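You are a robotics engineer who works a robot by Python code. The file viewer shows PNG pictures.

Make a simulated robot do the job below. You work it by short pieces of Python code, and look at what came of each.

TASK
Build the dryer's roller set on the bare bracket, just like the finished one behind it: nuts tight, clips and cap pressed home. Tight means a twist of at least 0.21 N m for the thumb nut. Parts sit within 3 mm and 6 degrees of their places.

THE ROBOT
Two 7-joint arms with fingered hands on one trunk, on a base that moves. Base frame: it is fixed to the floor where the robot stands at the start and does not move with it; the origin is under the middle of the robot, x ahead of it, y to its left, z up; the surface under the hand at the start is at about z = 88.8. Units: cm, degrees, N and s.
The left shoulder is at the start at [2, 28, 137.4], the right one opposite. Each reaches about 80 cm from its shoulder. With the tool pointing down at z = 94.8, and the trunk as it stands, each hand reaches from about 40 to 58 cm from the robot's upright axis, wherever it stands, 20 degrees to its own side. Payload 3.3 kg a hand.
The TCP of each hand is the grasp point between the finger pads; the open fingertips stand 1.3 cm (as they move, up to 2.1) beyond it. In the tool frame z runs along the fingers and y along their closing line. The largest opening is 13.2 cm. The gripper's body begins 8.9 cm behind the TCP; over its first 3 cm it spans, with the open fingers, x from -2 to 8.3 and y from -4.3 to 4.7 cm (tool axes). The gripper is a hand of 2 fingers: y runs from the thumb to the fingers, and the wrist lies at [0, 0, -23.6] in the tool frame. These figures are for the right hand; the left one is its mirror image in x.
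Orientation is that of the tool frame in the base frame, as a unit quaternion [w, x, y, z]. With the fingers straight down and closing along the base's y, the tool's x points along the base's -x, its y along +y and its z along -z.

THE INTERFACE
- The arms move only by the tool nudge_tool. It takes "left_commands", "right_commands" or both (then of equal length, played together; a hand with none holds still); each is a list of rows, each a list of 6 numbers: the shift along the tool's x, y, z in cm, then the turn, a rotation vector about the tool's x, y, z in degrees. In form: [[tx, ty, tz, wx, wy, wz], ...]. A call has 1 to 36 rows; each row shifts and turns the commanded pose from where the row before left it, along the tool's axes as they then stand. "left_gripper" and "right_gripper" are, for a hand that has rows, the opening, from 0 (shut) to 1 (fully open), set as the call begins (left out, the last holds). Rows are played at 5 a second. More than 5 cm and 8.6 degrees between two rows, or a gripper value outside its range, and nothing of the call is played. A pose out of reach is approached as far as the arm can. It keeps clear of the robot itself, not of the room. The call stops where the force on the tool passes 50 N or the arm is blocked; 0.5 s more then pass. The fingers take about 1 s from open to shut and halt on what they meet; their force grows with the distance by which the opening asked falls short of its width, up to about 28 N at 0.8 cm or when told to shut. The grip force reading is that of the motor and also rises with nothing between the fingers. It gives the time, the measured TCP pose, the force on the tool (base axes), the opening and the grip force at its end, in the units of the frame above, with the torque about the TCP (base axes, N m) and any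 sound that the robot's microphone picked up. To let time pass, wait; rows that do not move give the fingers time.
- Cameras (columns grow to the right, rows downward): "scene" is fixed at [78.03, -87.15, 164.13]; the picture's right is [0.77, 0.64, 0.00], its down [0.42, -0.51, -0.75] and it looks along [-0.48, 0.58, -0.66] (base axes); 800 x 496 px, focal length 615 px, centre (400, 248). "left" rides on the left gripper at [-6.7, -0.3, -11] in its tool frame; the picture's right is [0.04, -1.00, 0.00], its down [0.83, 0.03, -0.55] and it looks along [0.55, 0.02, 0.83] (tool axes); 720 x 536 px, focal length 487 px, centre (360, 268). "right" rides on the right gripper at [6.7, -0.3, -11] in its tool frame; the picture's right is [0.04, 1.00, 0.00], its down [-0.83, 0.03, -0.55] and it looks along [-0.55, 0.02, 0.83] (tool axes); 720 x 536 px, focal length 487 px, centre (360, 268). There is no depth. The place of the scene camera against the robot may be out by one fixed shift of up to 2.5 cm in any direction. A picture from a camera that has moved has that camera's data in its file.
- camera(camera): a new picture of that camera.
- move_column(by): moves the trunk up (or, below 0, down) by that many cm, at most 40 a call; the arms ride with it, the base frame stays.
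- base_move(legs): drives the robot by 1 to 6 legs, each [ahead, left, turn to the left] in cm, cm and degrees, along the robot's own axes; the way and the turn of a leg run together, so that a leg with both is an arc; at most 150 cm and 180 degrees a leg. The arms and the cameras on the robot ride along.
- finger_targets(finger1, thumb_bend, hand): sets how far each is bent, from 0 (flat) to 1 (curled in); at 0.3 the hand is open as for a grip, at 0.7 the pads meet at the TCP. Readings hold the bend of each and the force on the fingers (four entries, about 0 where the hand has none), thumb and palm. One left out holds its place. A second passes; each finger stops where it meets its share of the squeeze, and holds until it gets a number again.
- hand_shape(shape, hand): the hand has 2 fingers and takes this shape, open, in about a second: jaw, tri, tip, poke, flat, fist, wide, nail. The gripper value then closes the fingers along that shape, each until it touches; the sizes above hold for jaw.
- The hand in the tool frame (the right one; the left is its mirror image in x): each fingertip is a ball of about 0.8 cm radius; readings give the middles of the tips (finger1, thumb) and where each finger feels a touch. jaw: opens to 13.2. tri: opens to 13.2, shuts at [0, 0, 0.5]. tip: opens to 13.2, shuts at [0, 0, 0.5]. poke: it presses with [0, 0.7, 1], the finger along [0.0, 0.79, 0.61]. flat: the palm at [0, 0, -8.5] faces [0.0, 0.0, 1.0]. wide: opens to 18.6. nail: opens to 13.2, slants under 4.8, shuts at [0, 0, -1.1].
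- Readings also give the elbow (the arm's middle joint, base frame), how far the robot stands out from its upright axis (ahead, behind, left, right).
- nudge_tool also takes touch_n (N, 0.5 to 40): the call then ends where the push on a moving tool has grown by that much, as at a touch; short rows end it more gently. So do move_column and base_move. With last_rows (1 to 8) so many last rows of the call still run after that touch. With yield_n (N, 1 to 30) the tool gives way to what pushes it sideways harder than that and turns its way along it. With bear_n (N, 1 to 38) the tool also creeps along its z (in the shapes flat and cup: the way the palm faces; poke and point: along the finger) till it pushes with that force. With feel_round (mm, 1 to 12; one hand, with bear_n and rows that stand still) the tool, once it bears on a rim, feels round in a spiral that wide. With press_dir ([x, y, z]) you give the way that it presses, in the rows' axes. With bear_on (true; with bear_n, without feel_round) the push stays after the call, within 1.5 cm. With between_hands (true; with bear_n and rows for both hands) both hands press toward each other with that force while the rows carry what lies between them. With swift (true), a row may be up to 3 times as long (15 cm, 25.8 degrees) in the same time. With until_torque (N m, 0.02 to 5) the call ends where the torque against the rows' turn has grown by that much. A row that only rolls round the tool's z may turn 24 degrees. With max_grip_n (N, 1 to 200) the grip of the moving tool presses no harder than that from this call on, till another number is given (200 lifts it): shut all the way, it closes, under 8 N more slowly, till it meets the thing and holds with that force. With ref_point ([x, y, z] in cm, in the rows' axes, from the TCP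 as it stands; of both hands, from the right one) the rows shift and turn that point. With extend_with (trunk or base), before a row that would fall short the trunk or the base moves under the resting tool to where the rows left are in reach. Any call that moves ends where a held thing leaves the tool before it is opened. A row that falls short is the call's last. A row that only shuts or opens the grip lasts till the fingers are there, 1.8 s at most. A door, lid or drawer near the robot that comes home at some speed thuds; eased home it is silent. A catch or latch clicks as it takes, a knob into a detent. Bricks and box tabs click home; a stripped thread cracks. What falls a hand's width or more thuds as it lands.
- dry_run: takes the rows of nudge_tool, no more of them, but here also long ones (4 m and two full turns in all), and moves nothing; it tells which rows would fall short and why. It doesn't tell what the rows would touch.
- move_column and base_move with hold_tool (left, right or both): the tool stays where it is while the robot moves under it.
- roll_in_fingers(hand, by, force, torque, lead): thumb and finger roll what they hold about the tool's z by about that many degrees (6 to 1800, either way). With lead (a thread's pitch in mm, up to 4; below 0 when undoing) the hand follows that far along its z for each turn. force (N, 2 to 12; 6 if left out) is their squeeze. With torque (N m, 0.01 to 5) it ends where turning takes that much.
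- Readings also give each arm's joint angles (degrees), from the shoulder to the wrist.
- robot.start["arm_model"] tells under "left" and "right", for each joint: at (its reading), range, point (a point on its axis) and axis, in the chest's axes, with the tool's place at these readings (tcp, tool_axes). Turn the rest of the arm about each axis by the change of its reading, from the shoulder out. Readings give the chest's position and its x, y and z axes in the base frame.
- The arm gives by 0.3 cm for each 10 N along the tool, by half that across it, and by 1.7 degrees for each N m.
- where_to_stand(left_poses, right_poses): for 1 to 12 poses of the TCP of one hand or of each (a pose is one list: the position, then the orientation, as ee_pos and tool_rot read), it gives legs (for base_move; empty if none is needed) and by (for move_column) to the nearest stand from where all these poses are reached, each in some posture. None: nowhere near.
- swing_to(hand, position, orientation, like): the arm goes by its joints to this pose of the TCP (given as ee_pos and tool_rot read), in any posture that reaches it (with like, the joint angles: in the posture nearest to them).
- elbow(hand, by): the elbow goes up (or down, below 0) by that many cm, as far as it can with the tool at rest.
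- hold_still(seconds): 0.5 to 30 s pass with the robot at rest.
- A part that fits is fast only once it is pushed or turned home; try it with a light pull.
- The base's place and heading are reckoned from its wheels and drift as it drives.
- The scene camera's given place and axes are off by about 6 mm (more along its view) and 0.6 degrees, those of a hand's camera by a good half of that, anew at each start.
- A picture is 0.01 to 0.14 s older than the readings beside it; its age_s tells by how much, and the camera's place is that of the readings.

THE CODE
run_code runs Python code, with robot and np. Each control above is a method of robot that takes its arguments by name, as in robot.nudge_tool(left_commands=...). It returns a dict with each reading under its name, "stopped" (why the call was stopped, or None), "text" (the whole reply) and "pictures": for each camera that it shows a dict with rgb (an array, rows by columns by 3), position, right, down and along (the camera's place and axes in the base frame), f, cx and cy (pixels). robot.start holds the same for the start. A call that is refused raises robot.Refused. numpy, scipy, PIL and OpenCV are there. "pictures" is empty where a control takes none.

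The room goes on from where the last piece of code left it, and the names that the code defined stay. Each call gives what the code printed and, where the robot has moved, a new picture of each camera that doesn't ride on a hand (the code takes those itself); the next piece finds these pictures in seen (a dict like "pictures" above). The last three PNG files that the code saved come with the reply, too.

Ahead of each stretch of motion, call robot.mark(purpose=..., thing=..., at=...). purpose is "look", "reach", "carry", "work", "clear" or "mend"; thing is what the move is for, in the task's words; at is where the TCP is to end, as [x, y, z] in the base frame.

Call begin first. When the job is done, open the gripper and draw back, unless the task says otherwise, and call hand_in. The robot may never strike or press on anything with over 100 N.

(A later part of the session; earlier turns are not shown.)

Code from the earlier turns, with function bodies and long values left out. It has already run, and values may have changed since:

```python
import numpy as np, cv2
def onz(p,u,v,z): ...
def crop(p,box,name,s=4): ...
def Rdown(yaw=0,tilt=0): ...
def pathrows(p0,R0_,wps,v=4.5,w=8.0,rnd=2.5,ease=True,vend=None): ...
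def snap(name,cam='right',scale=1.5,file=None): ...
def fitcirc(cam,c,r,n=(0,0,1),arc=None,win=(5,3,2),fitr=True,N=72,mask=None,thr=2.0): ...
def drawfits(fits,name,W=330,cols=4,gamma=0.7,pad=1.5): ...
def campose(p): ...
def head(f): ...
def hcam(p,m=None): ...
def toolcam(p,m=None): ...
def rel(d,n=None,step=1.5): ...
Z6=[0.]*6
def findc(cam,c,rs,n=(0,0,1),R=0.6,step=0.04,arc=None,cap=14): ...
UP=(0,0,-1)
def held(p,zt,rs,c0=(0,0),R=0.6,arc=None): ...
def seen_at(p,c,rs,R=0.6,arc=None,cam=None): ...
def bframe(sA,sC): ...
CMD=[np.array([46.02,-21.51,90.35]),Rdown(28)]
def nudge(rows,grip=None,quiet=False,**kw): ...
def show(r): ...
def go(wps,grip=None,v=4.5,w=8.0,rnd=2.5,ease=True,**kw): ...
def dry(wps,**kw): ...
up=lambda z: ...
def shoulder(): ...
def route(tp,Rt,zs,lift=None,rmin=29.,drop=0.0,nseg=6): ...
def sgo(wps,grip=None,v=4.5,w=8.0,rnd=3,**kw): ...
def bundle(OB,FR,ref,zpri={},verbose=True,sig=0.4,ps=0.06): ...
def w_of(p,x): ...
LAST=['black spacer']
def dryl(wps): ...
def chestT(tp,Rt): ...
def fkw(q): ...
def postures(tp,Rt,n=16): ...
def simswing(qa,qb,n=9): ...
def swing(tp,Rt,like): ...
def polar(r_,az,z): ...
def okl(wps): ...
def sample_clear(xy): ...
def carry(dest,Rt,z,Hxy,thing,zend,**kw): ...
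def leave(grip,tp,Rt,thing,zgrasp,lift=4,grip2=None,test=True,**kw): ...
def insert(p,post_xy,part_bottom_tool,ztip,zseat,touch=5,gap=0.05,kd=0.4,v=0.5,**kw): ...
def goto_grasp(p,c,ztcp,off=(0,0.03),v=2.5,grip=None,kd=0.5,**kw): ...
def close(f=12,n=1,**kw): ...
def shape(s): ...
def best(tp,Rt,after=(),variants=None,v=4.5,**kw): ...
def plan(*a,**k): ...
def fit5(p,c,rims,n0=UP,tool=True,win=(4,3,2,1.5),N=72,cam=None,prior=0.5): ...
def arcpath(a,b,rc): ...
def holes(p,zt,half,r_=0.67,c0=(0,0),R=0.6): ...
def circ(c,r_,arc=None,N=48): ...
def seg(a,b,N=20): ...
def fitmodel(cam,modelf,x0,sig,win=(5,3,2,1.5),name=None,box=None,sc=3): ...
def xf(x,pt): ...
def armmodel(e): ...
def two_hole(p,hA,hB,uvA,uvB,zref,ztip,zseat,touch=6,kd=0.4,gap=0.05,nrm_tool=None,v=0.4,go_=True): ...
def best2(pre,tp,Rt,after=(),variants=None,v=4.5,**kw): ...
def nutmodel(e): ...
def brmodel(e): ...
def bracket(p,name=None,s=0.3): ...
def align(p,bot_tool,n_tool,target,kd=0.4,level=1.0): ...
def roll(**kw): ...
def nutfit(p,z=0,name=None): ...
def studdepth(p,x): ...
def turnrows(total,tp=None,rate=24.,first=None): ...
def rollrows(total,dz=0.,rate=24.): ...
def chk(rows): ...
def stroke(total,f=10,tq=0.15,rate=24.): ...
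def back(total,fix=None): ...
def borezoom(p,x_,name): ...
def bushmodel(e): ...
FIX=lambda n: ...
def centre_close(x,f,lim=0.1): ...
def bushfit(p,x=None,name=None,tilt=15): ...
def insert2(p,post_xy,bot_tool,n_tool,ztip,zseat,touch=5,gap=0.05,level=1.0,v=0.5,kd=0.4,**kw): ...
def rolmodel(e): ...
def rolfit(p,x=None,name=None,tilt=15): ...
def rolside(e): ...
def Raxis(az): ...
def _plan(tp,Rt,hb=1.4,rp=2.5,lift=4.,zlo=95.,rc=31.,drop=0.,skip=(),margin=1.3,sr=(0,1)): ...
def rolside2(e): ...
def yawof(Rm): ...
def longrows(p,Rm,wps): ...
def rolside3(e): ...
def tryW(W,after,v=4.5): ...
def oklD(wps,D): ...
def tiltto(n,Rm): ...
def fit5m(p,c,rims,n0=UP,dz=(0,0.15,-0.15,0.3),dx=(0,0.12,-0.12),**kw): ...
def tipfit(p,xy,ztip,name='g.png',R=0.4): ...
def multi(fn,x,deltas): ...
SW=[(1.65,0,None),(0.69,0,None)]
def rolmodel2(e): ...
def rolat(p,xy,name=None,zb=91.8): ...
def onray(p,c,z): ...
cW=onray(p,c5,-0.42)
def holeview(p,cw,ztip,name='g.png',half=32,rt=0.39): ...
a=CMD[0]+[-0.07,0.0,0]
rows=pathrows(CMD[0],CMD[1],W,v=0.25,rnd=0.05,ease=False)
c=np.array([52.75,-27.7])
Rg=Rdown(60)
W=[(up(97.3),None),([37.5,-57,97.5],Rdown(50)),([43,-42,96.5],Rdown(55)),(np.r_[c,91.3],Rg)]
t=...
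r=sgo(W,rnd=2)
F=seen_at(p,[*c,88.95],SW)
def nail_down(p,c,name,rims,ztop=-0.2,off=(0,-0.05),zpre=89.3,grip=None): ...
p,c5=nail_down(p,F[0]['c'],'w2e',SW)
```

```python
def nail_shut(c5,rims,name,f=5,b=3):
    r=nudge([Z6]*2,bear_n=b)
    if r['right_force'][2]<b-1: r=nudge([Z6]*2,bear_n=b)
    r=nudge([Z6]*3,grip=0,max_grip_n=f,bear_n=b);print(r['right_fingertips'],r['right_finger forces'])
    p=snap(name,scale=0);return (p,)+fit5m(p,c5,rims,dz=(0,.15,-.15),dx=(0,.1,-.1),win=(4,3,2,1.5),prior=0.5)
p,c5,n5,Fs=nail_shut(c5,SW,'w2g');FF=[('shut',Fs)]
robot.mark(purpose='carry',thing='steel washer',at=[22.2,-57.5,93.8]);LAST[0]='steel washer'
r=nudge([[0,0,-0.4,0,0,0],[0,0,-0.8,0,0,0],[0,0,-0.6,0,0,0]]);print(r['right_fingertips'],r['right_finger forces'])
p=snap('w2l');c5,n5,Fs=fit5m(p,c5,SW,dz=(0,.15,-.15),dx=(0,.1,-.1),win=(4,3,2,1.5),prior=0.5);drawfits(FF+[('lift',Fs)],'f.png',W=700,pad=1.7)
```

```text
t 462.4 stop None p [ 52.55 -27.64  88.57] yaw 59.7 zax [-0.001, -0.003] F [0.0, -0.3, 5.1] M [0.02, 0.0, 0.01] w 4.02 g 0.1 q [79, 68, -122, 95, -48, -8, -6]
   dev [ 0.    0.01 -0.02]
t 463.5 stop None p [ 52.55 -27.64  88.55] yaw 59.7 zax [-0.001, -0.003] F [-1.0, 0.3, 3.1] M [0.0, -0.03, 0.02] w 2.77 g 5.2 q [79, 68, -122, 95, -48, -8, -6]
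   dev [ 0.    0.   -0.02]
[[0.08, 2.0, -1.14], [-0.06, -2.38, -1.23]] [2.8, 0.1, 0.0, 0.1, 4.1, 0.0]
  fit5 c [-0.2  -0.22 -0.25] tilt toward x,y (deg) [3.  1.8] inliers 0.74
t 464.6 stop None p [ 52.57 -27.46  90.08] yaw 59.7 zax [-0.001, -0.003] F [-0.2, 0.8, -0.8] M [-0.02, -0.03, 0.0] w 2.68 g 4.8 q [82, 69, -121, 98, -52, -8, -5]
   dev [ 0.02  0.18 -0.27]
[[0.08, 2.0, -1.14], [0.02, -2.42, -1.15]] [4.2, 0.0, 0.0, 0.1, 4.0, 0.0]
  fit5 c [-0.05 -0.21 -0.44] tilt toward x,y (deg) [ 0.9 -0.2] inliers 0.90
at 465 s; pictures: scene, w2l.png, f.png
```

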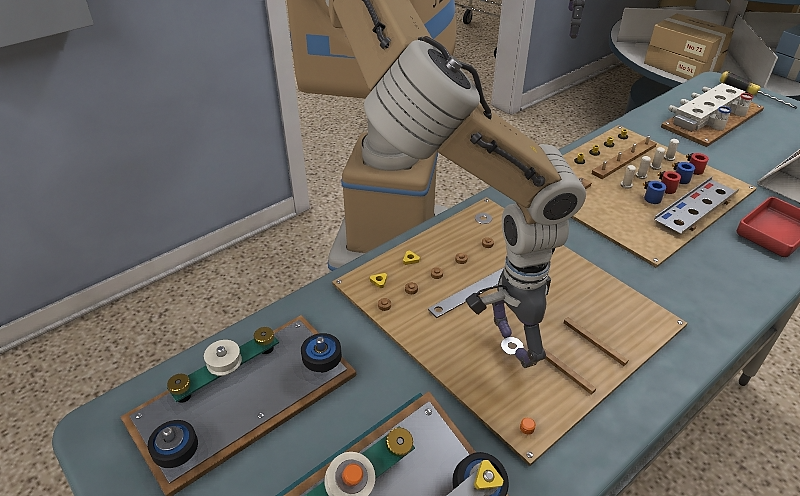

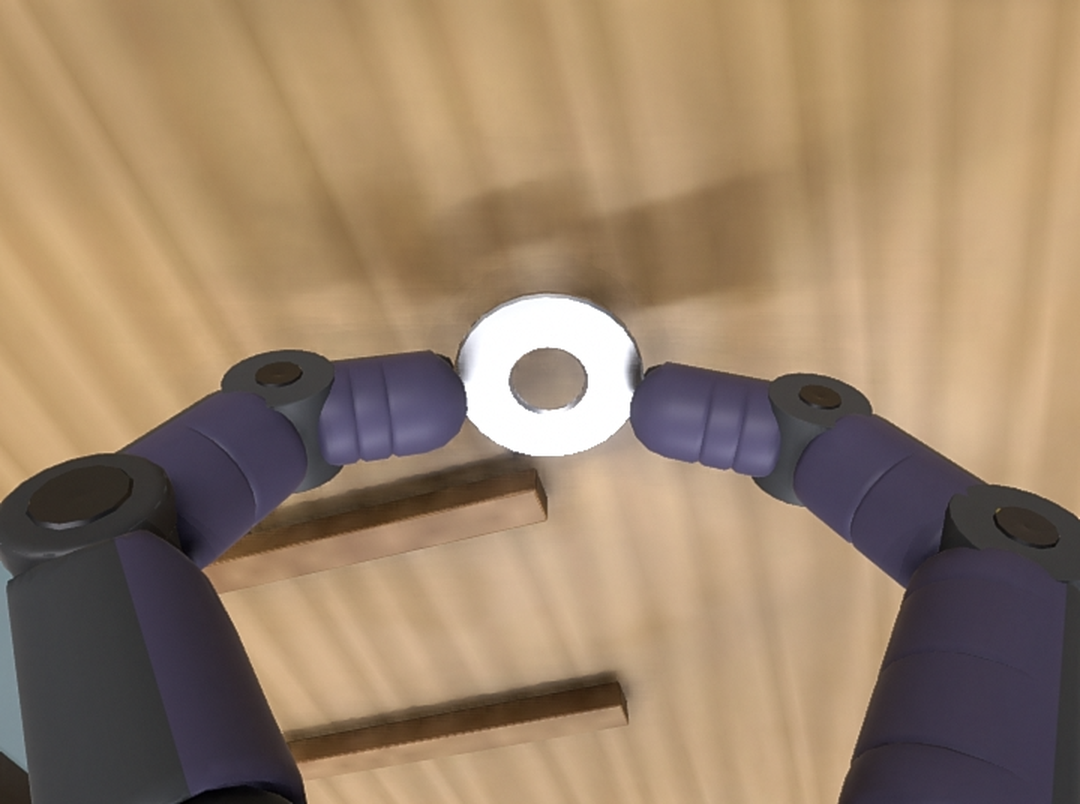

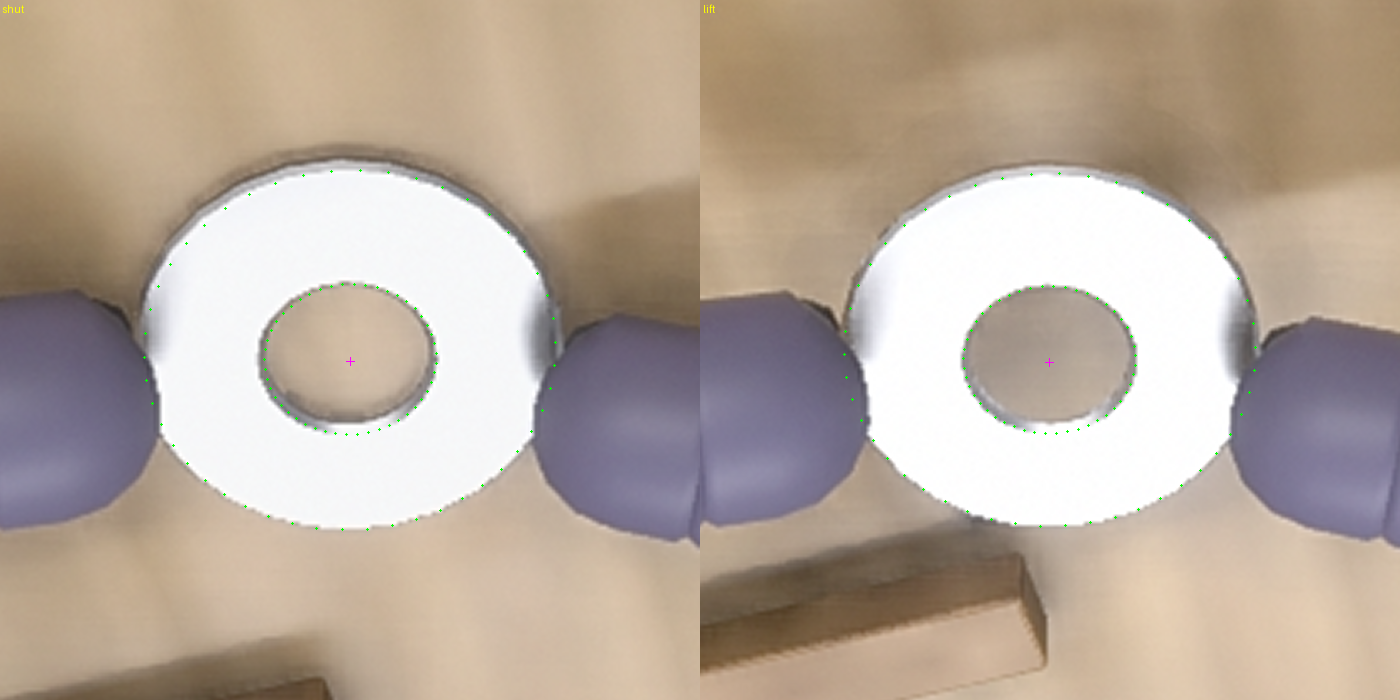

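```python
Rt=Rdown(68);tp=np.r_[22.2,-57.5,0]-Rt@np.r_[c5[:2],0];tp[2]=96.4
W=[([47,-33,93],None),([38,-42,97.2],Rdown(63)),([28,-52,97.2],Rdown(66)),(tp,Rt)]
r=sgo(W,v=2.8,rnd=4);assert r['stopped'] is None
p=snap('pin6');c5,n5,Fs=fit5m(p,c5,SW,dz=(0,.15,-.15),dx=(0,.1,-.1),win=(4,3,2,1.5),prior=0.3);cW=onray(p,c5,-0.42);B=bracket(p)
print(B['pin']+[.09,-.04,0],cW,'washer',w_of(p,cW+[0,0,0.2]),r['right_fingertips'])
Fp=fitcirc(hcam(p),[22.2,-57.5,93.78],2.5,arc=(248,90),fitr=False,win=(6,4,2));print(Fp['c'],Fp['n'])
```

```text
t 468.6 stop None p [ 21.98 -57.74  96.1 ] yaw 68.1 zax [0.003, -0.001] F [-0.7, -0.2, 0.3] M [-0.01, -0.03, 0.04] w 2.68 g 4.7 q [68, 140, -130, 103, -34, 6, -80]
   dev [-0.01 -0.27 -0.3 ]
  fit5 c [ 0.07 -0.19 -0.7 ] tilt toward x,y (deg) [0.4 0.9] inliers 0.88
  model [ 22.19 -57.51  89.43   0.06   0.02 -11.14  -1.93  10.99  13.9   -0.96  12.98   9.93] inliers 0.49
[ 22.28 -57.55  89.43] [-0.11 -0.18 -0.42] washer [ 22.19 -57.71  96.32] [[0.08, 2.0, -1.14], [0.02, -2.42, -1.15]]
[ 22.19 -57.59  93.78] 0.9722222222222222
at 469 s; pictures: scene, pin6.png
```

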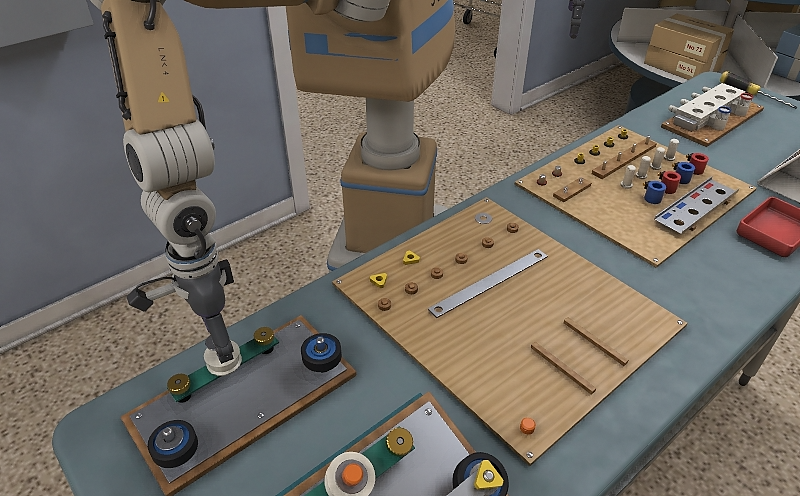

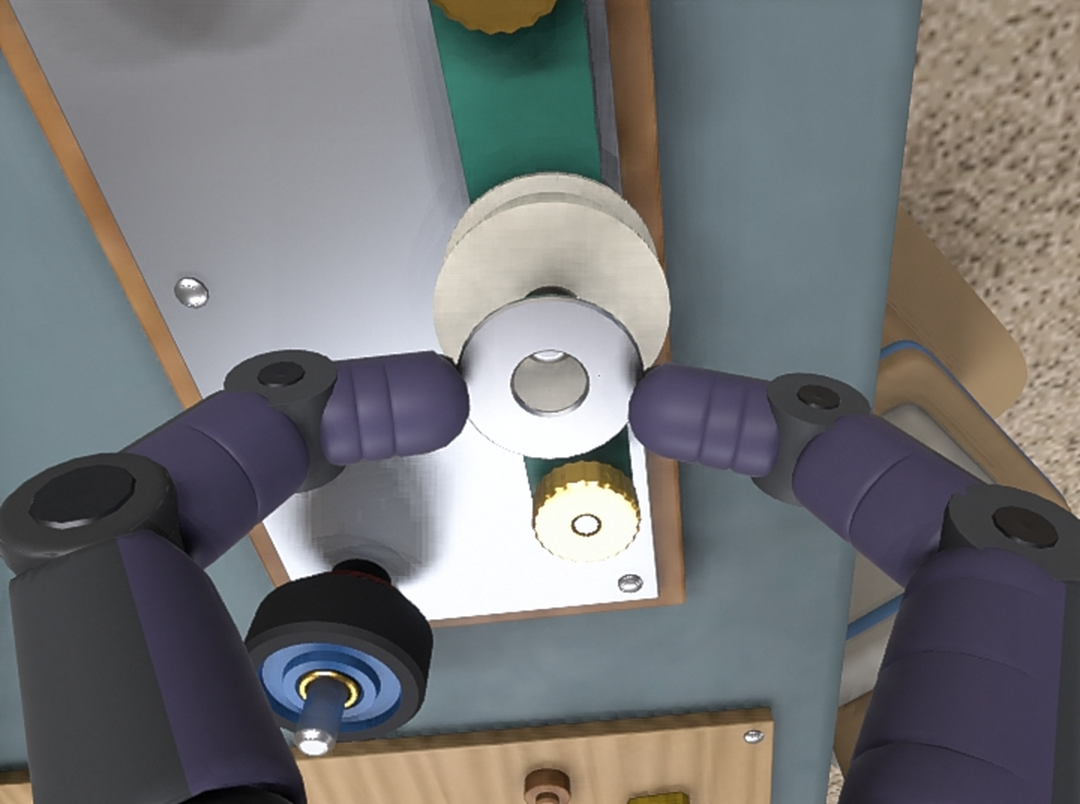

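```python
a,Rn=align(p,cW+[0,0,0.2],UP,[22.24,-57.56,95.3],level=0)
r=go([(a,None)],v=0.5)
p=snap('pin7',scale=0);c5,n5,Fs=fit5m(p,cW,SW,dz=(0,-.15),dx=(0,.1,-.1),win=(4,3,2,1.5),prior=0.2);cW=onray(p,c5,-0.42);print(cW,'washer',w_of(p,cW+[0,0,0.2]))
hv=holeview(p,cW,94.88)
```

```text
align shift [ 0.05  0.15 -1.02] turn [-0.  0.  0.]
t 469.9 stop None p [ 22.04 -57.45  94.96] yaw 68.0 zax [0.001, -0.002] F [0.3, 0.8, 0.0] M [0.02, 0.0, 0.02] w 2.68 g 5.2 q [71, 138, -132, 102, -34, 5, -80]
   dev [ 0.    0.02 -0.25]
  fit5 c [ 0.02 -0.19 -0.66] tilt toward x,y (deg) [-1.6  0.6] inliers 0.90
[-0.14 -0.18 -0.42] washer [ 22.25 -57.39  95.18]
expected tip at [399.3  278.76]
at 470 s; pictures: scene, g.png
```

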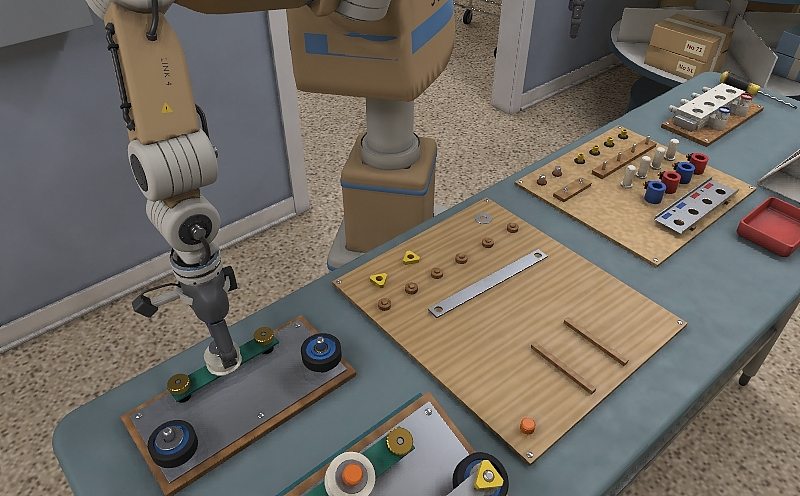

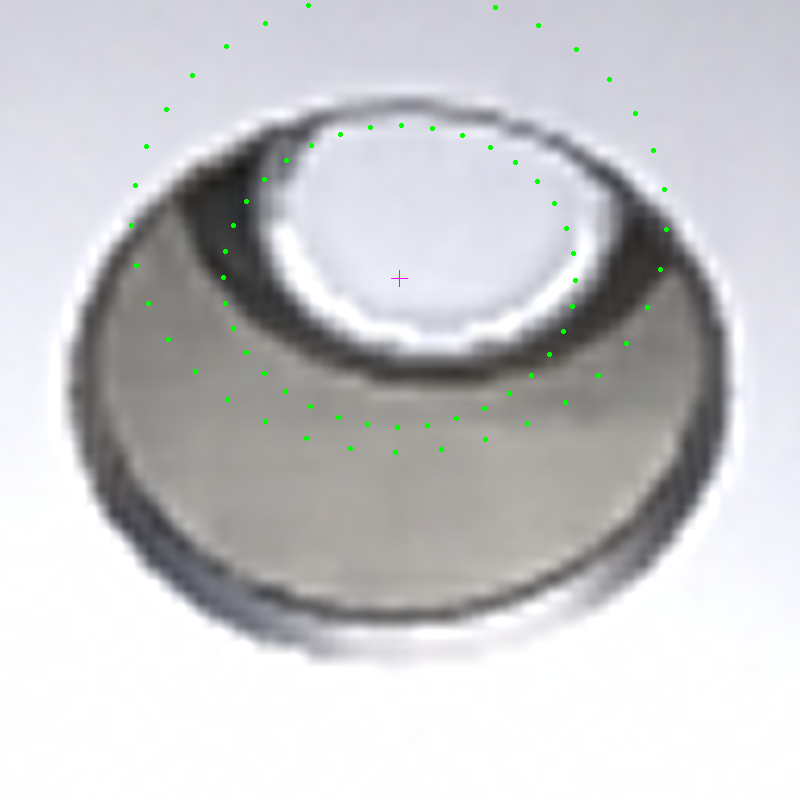

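```python
tw=hv(436,208);b=w_of(p,cW+[0,0,0.2]);d=np.r_[tw[:2]-b[:2],0];print(tw,d)
a=CMD[0]+d*0.95+0.3*(p['tcp'][0]-CMD[0])*[1,1,0]
W=[(a+[0,0,-0.0],None),(a-[0,0,b[2]-93.95+0.15],None)]
r=nudge(pathrows(CMD[0],CMD[1],W,v=0.2,rnd=0.05,ease=False),touch_n=3)
p=snap('pin8');print(w_of(p,cW+[0,0,0.2]),r['right_fingertips'])
```

```text
[ 22.12 -57.53  94.88] [-0.14 -0.14  0.  ]
t 472.1 stop None p [ 21.96 -57.83  93.76] yaw 68.0 zax [0.001, -0.002] F [-0.6, 0.0, 1.3] M [0.0, 0.0, 0.0] w 2.53 g 5.1 q [73, 137, -135, 99, -32, 4, -81]
   dev [ 0.05 -0.23 -0.01]
[ 22.18 -57.77  93.98] [[0.08, 2.0, -1.14], [-0.04, -2.3, -1.19]]
at 472 s; pictures: scene, pin8.png
```

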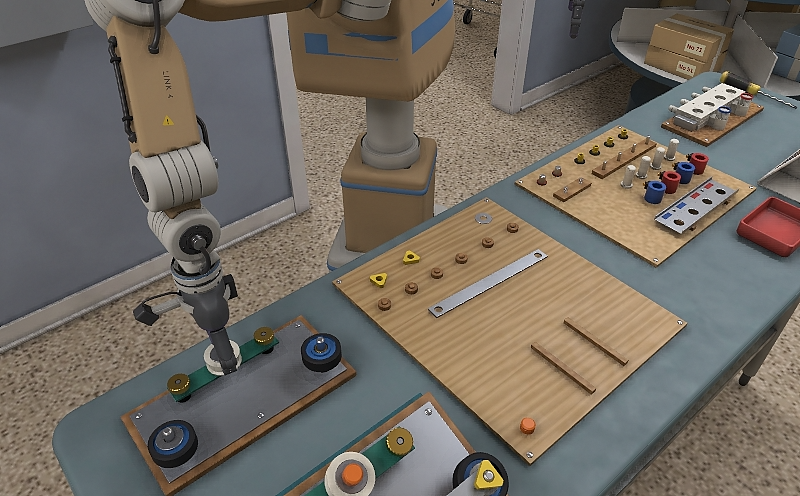

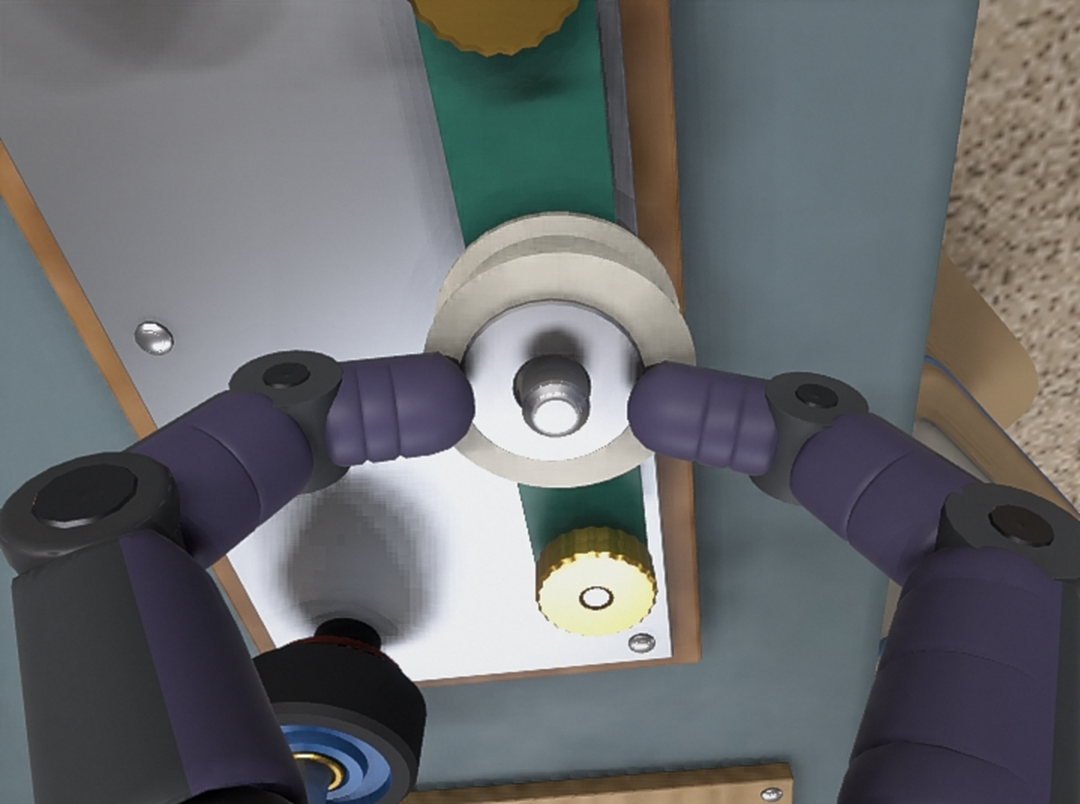

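```python
c=np.array([31.14,-2.1]);Rg=Rdown(35)
W=[(up(96.6),None),([29,-48,97.5],Rdown(62)),([36,-34,96],Rdown(52)),([37,-16,93.5],Rdown(42)),(np.r_[c,91.2],Rg)]
t=okl(W+[(np.r_[c,88.5],None),(np.r_[c,91],None),([38,-16,93.5],Rdown(40)),([38,-36,97.3],Rdown(50)),([32.8,-47.9,97],Rdown(55)),([32.8,-47.9,93.7],None)]);print(t,shoulder());assert t=='ok'
robot.mark(purpose='clear',thing='steel washer',at=[float(a) for a in up(96.6)])
nudge([[0,0,-0.08,0,0,0]],0.31,quiet=True)
p=snap('pin9')
robot.mark(purpose='reach',thing='steel washer',at=[float(c[0]),float(c[1]),88.5]);LAST[0]='steel washer'
r=sgo(W,rnd=2.5);print(r['right_fingertips'])
p=snap('w1h');F=seen_at(p,[*c,88.88],SW)
for f in F: print(f['c'],f['r'],f['n'])
```

```text
ok [ 19.44 -22.58 137.06]
t 477.5 stop None p [31.21 -2.27 91.38] yaw 35.2 zax [-0.003, 0.003] F [0.3, 0.7, 0.2] M [-0.02, 0.02, 0.01] w 3.82 g 0.0 q [75, 14, -115, 120, -72, -28, 98]
   dev [ 0.07 -0.17  0.18]
[[0.0, 2.78, -1.16], [0.02, -2.94, -1.27]]
[31.37 -2.12 88.88] 1.6619918172960657 0.9722222222222222
[31.37 -2.12 88.88] 0.7086072443979735 1.0
at 478 s; pictures: scene, pin9.png, w1h.png
```

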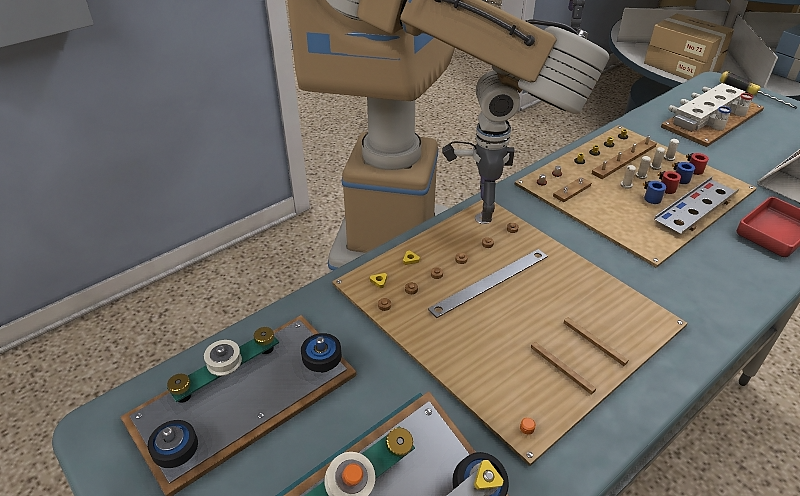

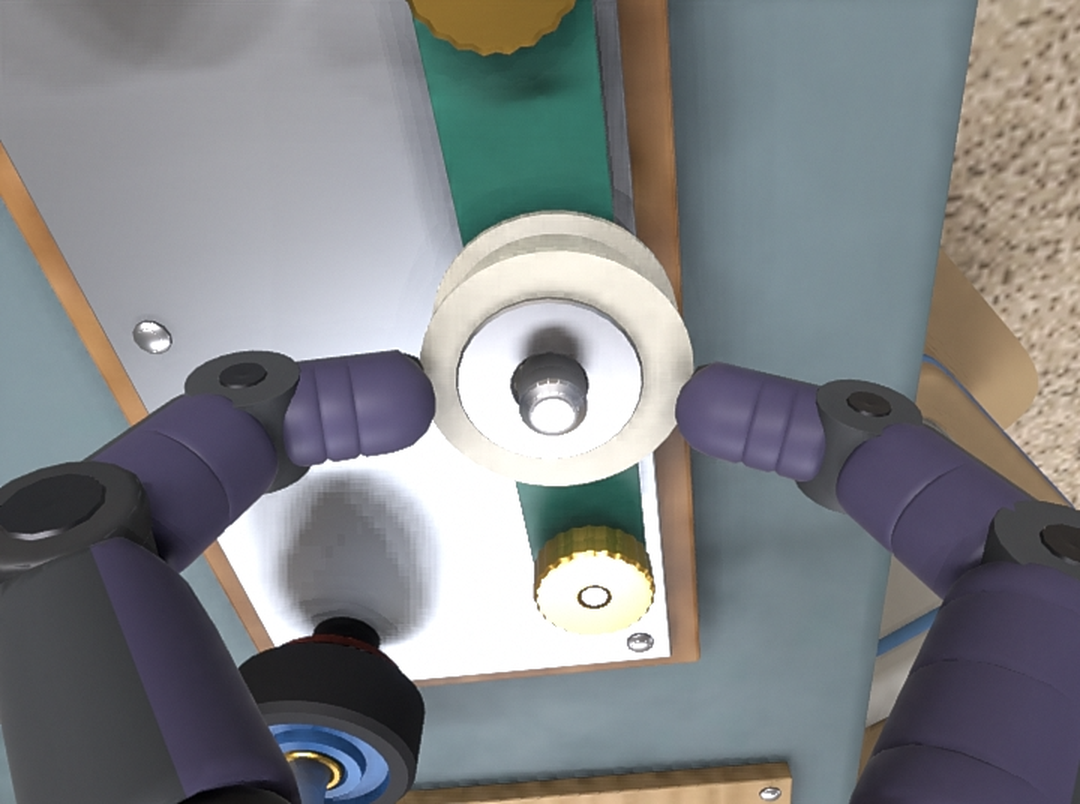

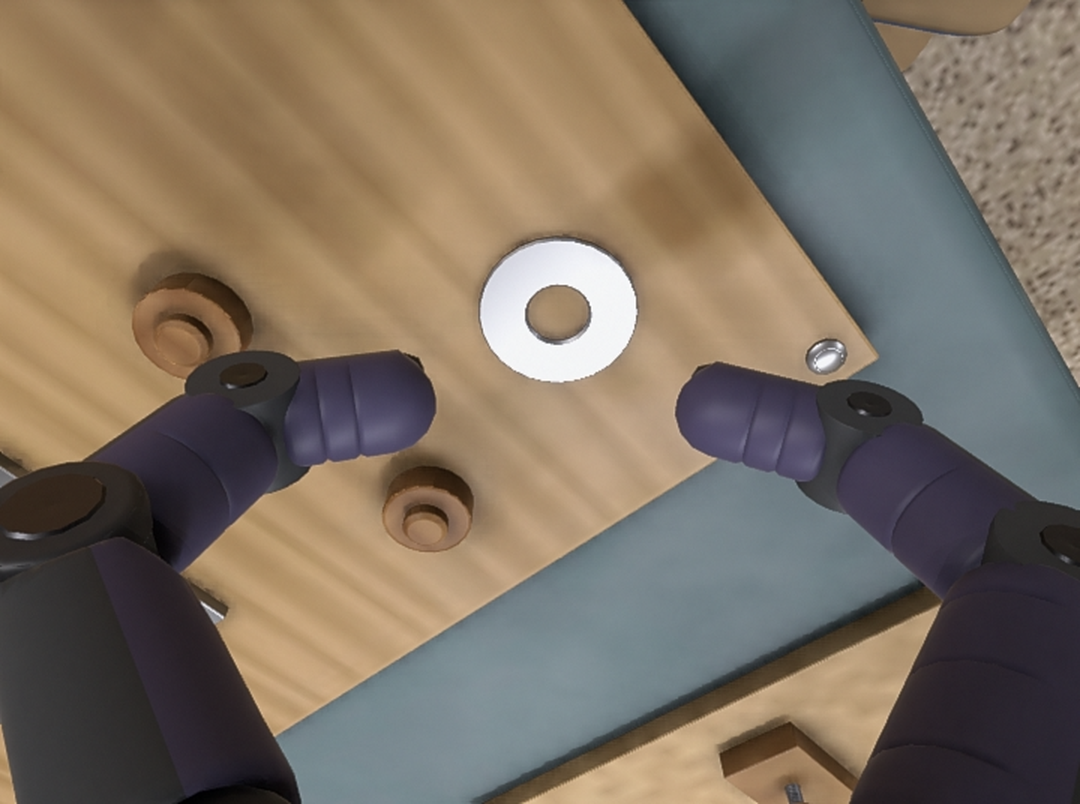

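```python
p,c5=nail_down(p,np.r_[F[0]['c'][:2]-[0.04,0.03],88.97],'w1e',SW,ztop=-0.4,zpre=89.2)
```

```text
grasp correction [ 0.12  0.1  -2.04]
t 478.8 stop None p [31.19 -2.03 89.26] yaw 35.2 zax [-0.003, 0.003] F [0.3, -0.5, 0.6] M [-0.01, 0.0, -0.02] w 3.82 g 0.0 q [72, 15, -116, 116, -69, -29, 93]
   dev [-0.08  0.02  0.06]
  fit5 c [ 0.02 -0.03  0.35] tilt toward x,y (deg) [0.4 0.4] inliers 1.00
t 480.8 stop stopped in row 8 (right hand): the force on the tool changed by as much as was asked; the commanded pose now lies on the row's line, as far along as the tool got p [31.2  -2.03 88.63] yaw 35.2 zax [-0.003, 0.003] F [-0.5, -0.6, 1.6] M [0.04, -0.02, 0.02] w 3.87 g 0.0 q [71, 15, -117, 114, -68, -30, 91]
   >> stopped in row 8 (right hand): the force on the tool changed by as much as was asked; the commanded pose now lies on the row's line, as far along as the tool got
   dev [-0.02  0.01  0.56]
[[0.0, 2.78, -1.16], [0.02, -2.94, -1.27]] [1.2, 0.0, 0.0, 0.0, 0.1, 0.1]
  fit5 c [-0.06 -0.07 -0.46] tilt toward x,y (deg) [0.3 0.5] inliers 0.99
at 481 s; pictures: scene, w1e.png
```

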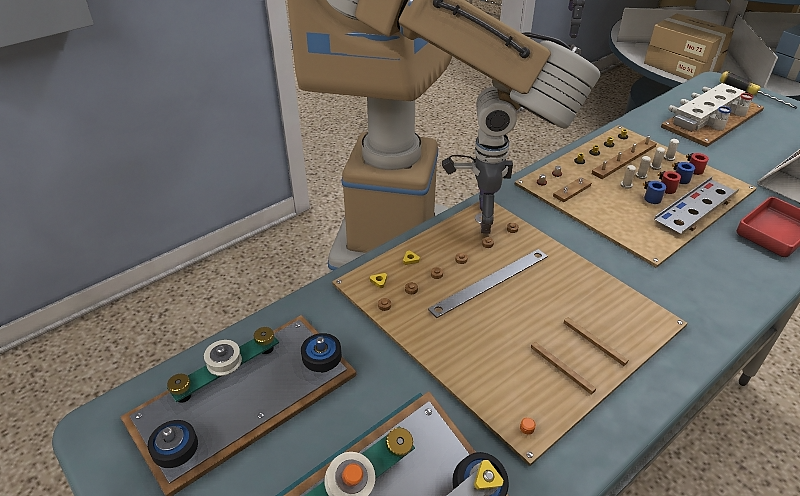

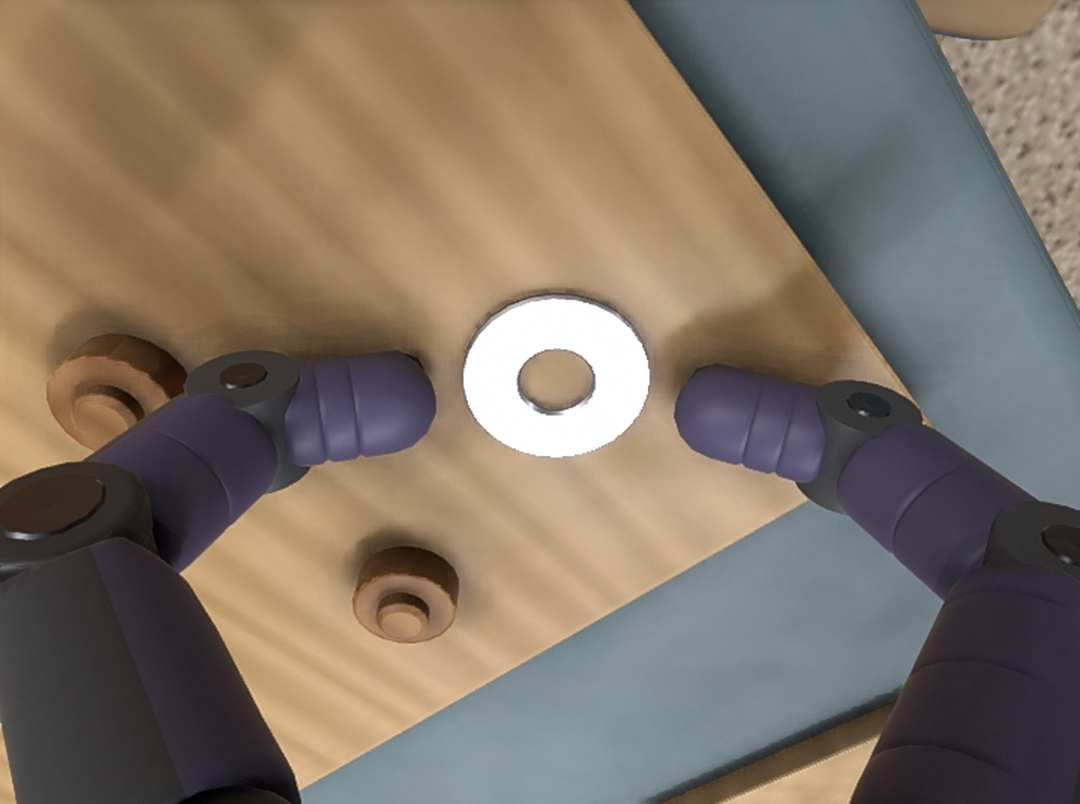

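```python
p,c5,n5,Fs=nail_shut(c5,SW,'w1g');FF=[('shut',Fs)]
robot.mark(purpose='carry',thing='steel washer',at=[32.8,-47.9,94.0]);LAST[0]='steel washer'
r=nudge([[0,0,-0.4,0,0,0],[0,0,-0.8,0,0,0],[0,0,-0.6,0,0,0]]);print(r['right_fingertips'],r['right_finger forces'])
p=snap('w1l',scale=0);c5,n5,Fs=fit5m(p,c5,SW,dz=(0,.15,-.15),dx=(0,.1,-.1),win=(4,3,2,1.5),prior=0.5);drawfits(FF+[('lift',Fs)],'f.png',W=700,pad=1.7)
```

```text
t 481.7 stop None p [31.17 -1.99 88.61] yaw 35.3 zax [-0.004, 0.007] F [1.1, 0.2, 3.4] M [0.05, 0.06, 0.03] w 4.02 g 0.1 q [71, 14, -117, 114, -68, -30, 91]
   dev [-0.03  0.04 -0.02]
t 482.8 stop None p [31.1  -1.97 88.43] yaw 35.2 zax [-0.001, 0.004] F [-0.7, 0.7, 1.7] M [0.0, -0.01, 0.0] w 2.78 g 4.7 q [70, 14, -117, 114, -68, -30, 91]
   dev [-0.07  0.02 -0.18]
[[-0.01, 2.13, -1.14], [0.0, -2.33, -1.23]] [3.7, 0.1, 0.0, 0.1, 4.0, 0.0]
  fit5 c [-0.01 -0.14 -0.56] tilt toward x,y (deg) [-0.2  0.6] inliers 0.90
t 483.9 stop None p [31.2  -1.98 90.36] yaw 35.2 zax [-0.004, 0.005] F [0.0, 1.0, -0.4] M [0.01, -0.03, 0.02] w 2.74 g 4.5 q [73, 14, -115, 118, -71, -29, 95]
   dev [ 0.1  -0.    0.13]
[[-0.01, 2.13, -1.14], [0.0, -2.33, -1.23]] [3.5, 0.0, 0.0, 0.0, 3.3, 0.1]
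  fit5 c [-0.03 -0.14 -0.5 ] tilt toward x,y (deg) [0.5 0.4] inliers 0.93
at 484 s; pictures: scene, f.png
```

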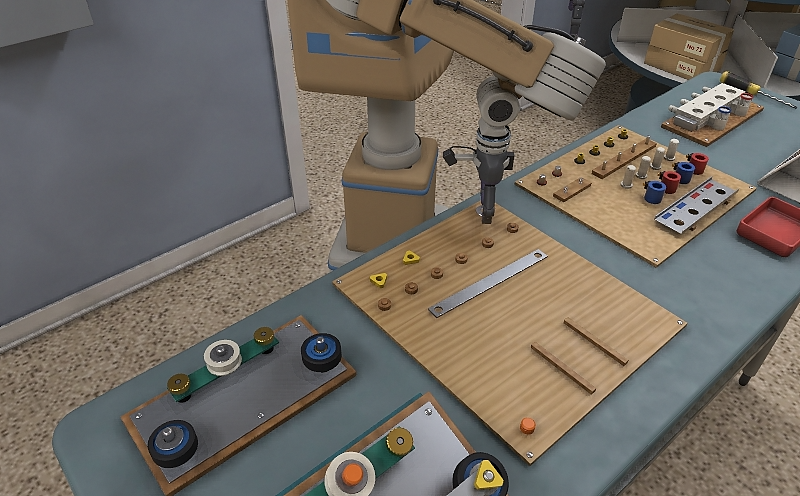

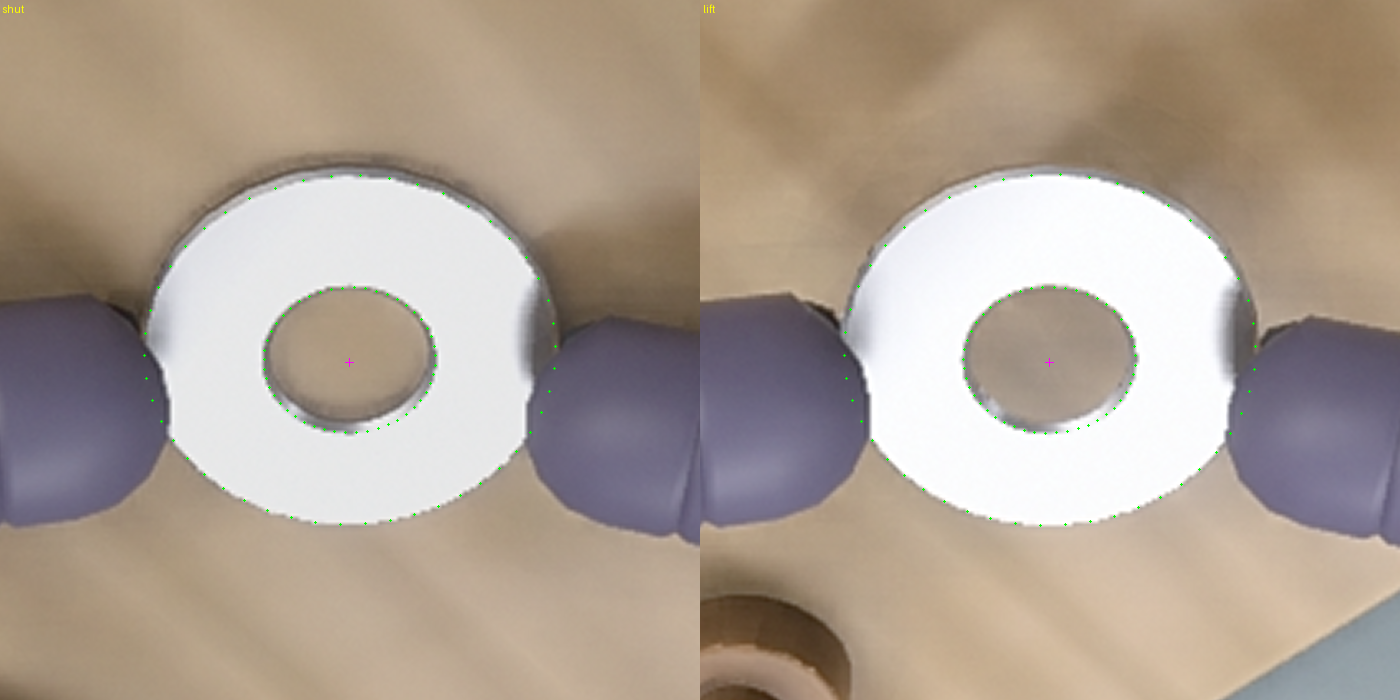

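```python
Rt=Rdown(55);tp=np.r_[32.8,-47.95,0]-Rt@np.r_[c5[:2],0];tp[2]=97.2
W=[([39,-11,91.8],Rdown(39)),([41,-28,94.5],Rdown(46)),([37,-41,97.3],Rdown(52)),(tp,Rt)]
r=sgo(W,v=2.7,rnd=5);assert r['stopped'] is None
p=snap('pL10');c5,n5,Fs=fit5m(p,c5,SW,dz=(0,.15,-.15),dx=(0,.1,-.1),win=(4,3,2,1.5),prior=0.3);cW=onray(p,c5,-0.45);B=bracket(p)
print(B['postL'],cW,'washer',w_of(p,cW+[0,0,0.2]),r['right_fingertips']);sw=rolat(p,[32.8,-47.95])
```

```text
t 488.5 stop stopped in row 21 (right hand): the held thing left the tool; the commanded pose is now the measured one p [ 33.33 -47.5   97.12] yaw 54.8 zax [0.004, 0.002] F [-0.1, -0.6, -0.6] M [-0.01, -0.01, 0.02] w 1.17 g 0.0 q [82, 130, -115, 120, -60, -10, -41]
   >> stopped in row 21 (right hand): the held thing left the tool; the commanded pose is now the measured one
   dev [ 0.67  0.4  -0.08]
Traceback (most recent call last):
  File "code179", line 3, in <module>
    r=sgo(W,v=2.7,rnd=5);assert r['stopped'] is None
                                ^^^^^^^^^^^^^^^^^^^^
AssertionError
at 489 s; pictures: scene
```

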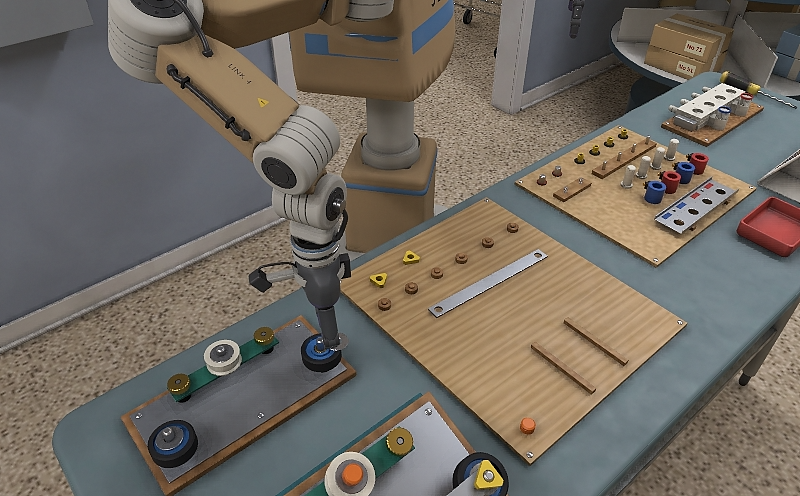

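```python
p=snap('drop3');crop(seen['scene'],(280,300,380,390),'f.png',9)
```

```text
at 489 s; pictures: drop3.png, f.png
```

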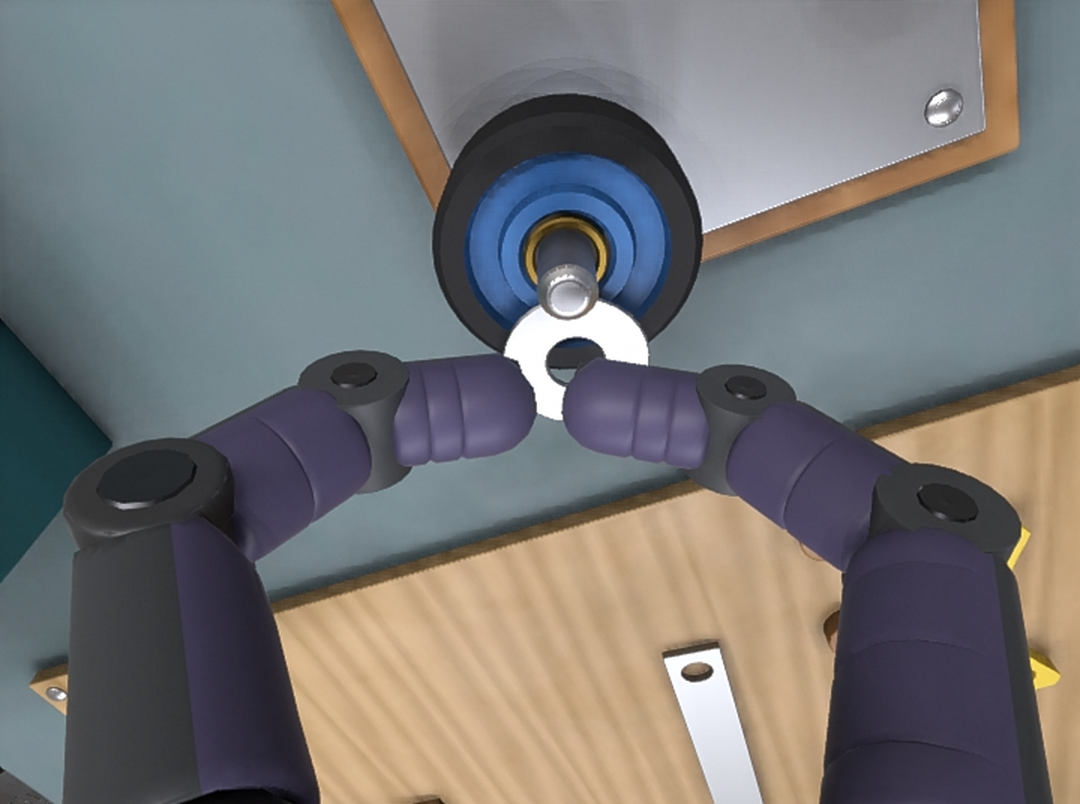

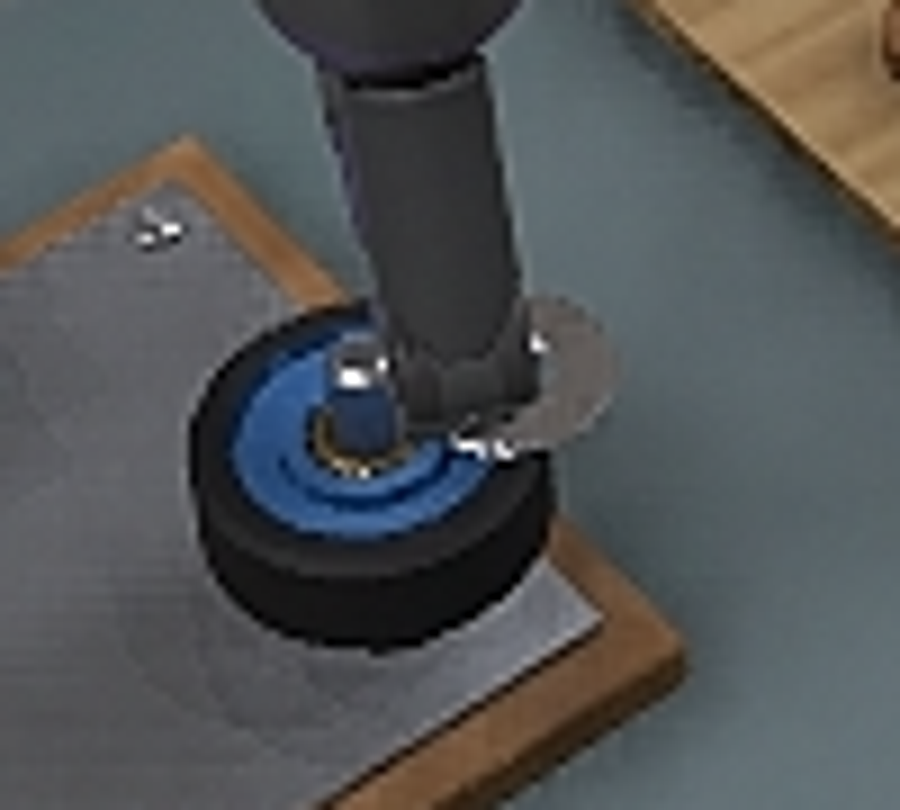

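```python
sw=rolat(p,[32.8,-47.95],zb=91.75)
cam=hcam(p);c0=onz(cam,576/1.5,360/1.5,94.15);print(c0)
cw1,nw1,Fs=fit5m(p,c0,[(1.65,0,(235,100)),(0.69,0,(250,110))],n0=(0,0,1),tool=False,dz=(0,.1),dx=(0,),win=(4,3,2,1.5),prior=0.15);drawfits([('w',Fs)],'f.png',W=800,pad=2.2)
d=cw1[:2]-sw[:2];print(d,np.linalg.norm(d),np.degrees(np.arctan2(d[1],d[0])))
```

```text
model [ 0.85  0.16  5.25 -0.1   0.24 -0.  ] inliers 0.87
  sleeve top [ 32.72 -48.09  94.14]
[ 33.84 -45.92  94.15]
  fit5 c [ 33.86 -45.9   94.25] tilt toward x,y (deg) [0.3 2.4] inliers 0.91
[1.13 2.19] 2.464251628662247 62.691190164612955
at 489 s; pictures: f.png
```

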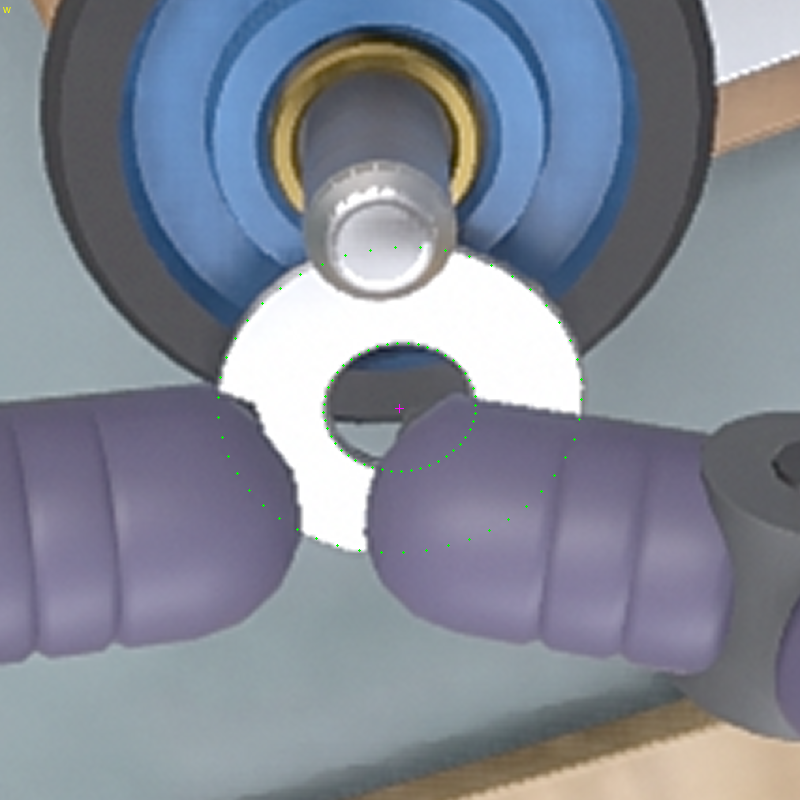

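```python
Rg=Rdown(62.5);tp=np.r_[cw1[:2],0]-Rg@np.array([0,-0.06,0]);tp[2]=94.8
robot.mark(purpose='mend',thing='steel washer',at=[float(tp[0]),float(tp[1]),93.7])
r=sgo([(np.r_[tp[:2],96.8],Rg),(tp,Rg)],grip=0.3,v=0.8,w=3,rnd=0.7);print(r['right_fingertips'])
p=snap('w1d');c0=findc(toolcam(p),[0,0,p['tcp'][0][2]-94.25],SW,n=UP,R=0.5);c5,n5,Fs=fit5m(p,c0,SW,dz=(0,),dx=(0,),win=(3,2,1.5),prior=0.3);drawfits([('w',Fs)],'f.png',W=700,pad=2.2)
```

```text
t 491.3 stop None p [ 33.67 -45.62  94.97] yaw 62.3 zax [-0.003, 0.001] F [-0.5, 0.4, -0.4] M [0.05, -0.02, -0.01] w 3.61 g 0.1 q [86, 126, -123, 119, -56, -14, -46]
   dev [-0.13  0.26  0.17]
[[0.01, 2.84, -1.07], [0.05, -2.83, -1.15]]
  fit5 c [-0.01 -0.18  0.63] tilt toward x,y (deg) [-1.3  0.3] inliers 0.93
at 491 s; pictures: scene, w1d.png, f.png
```

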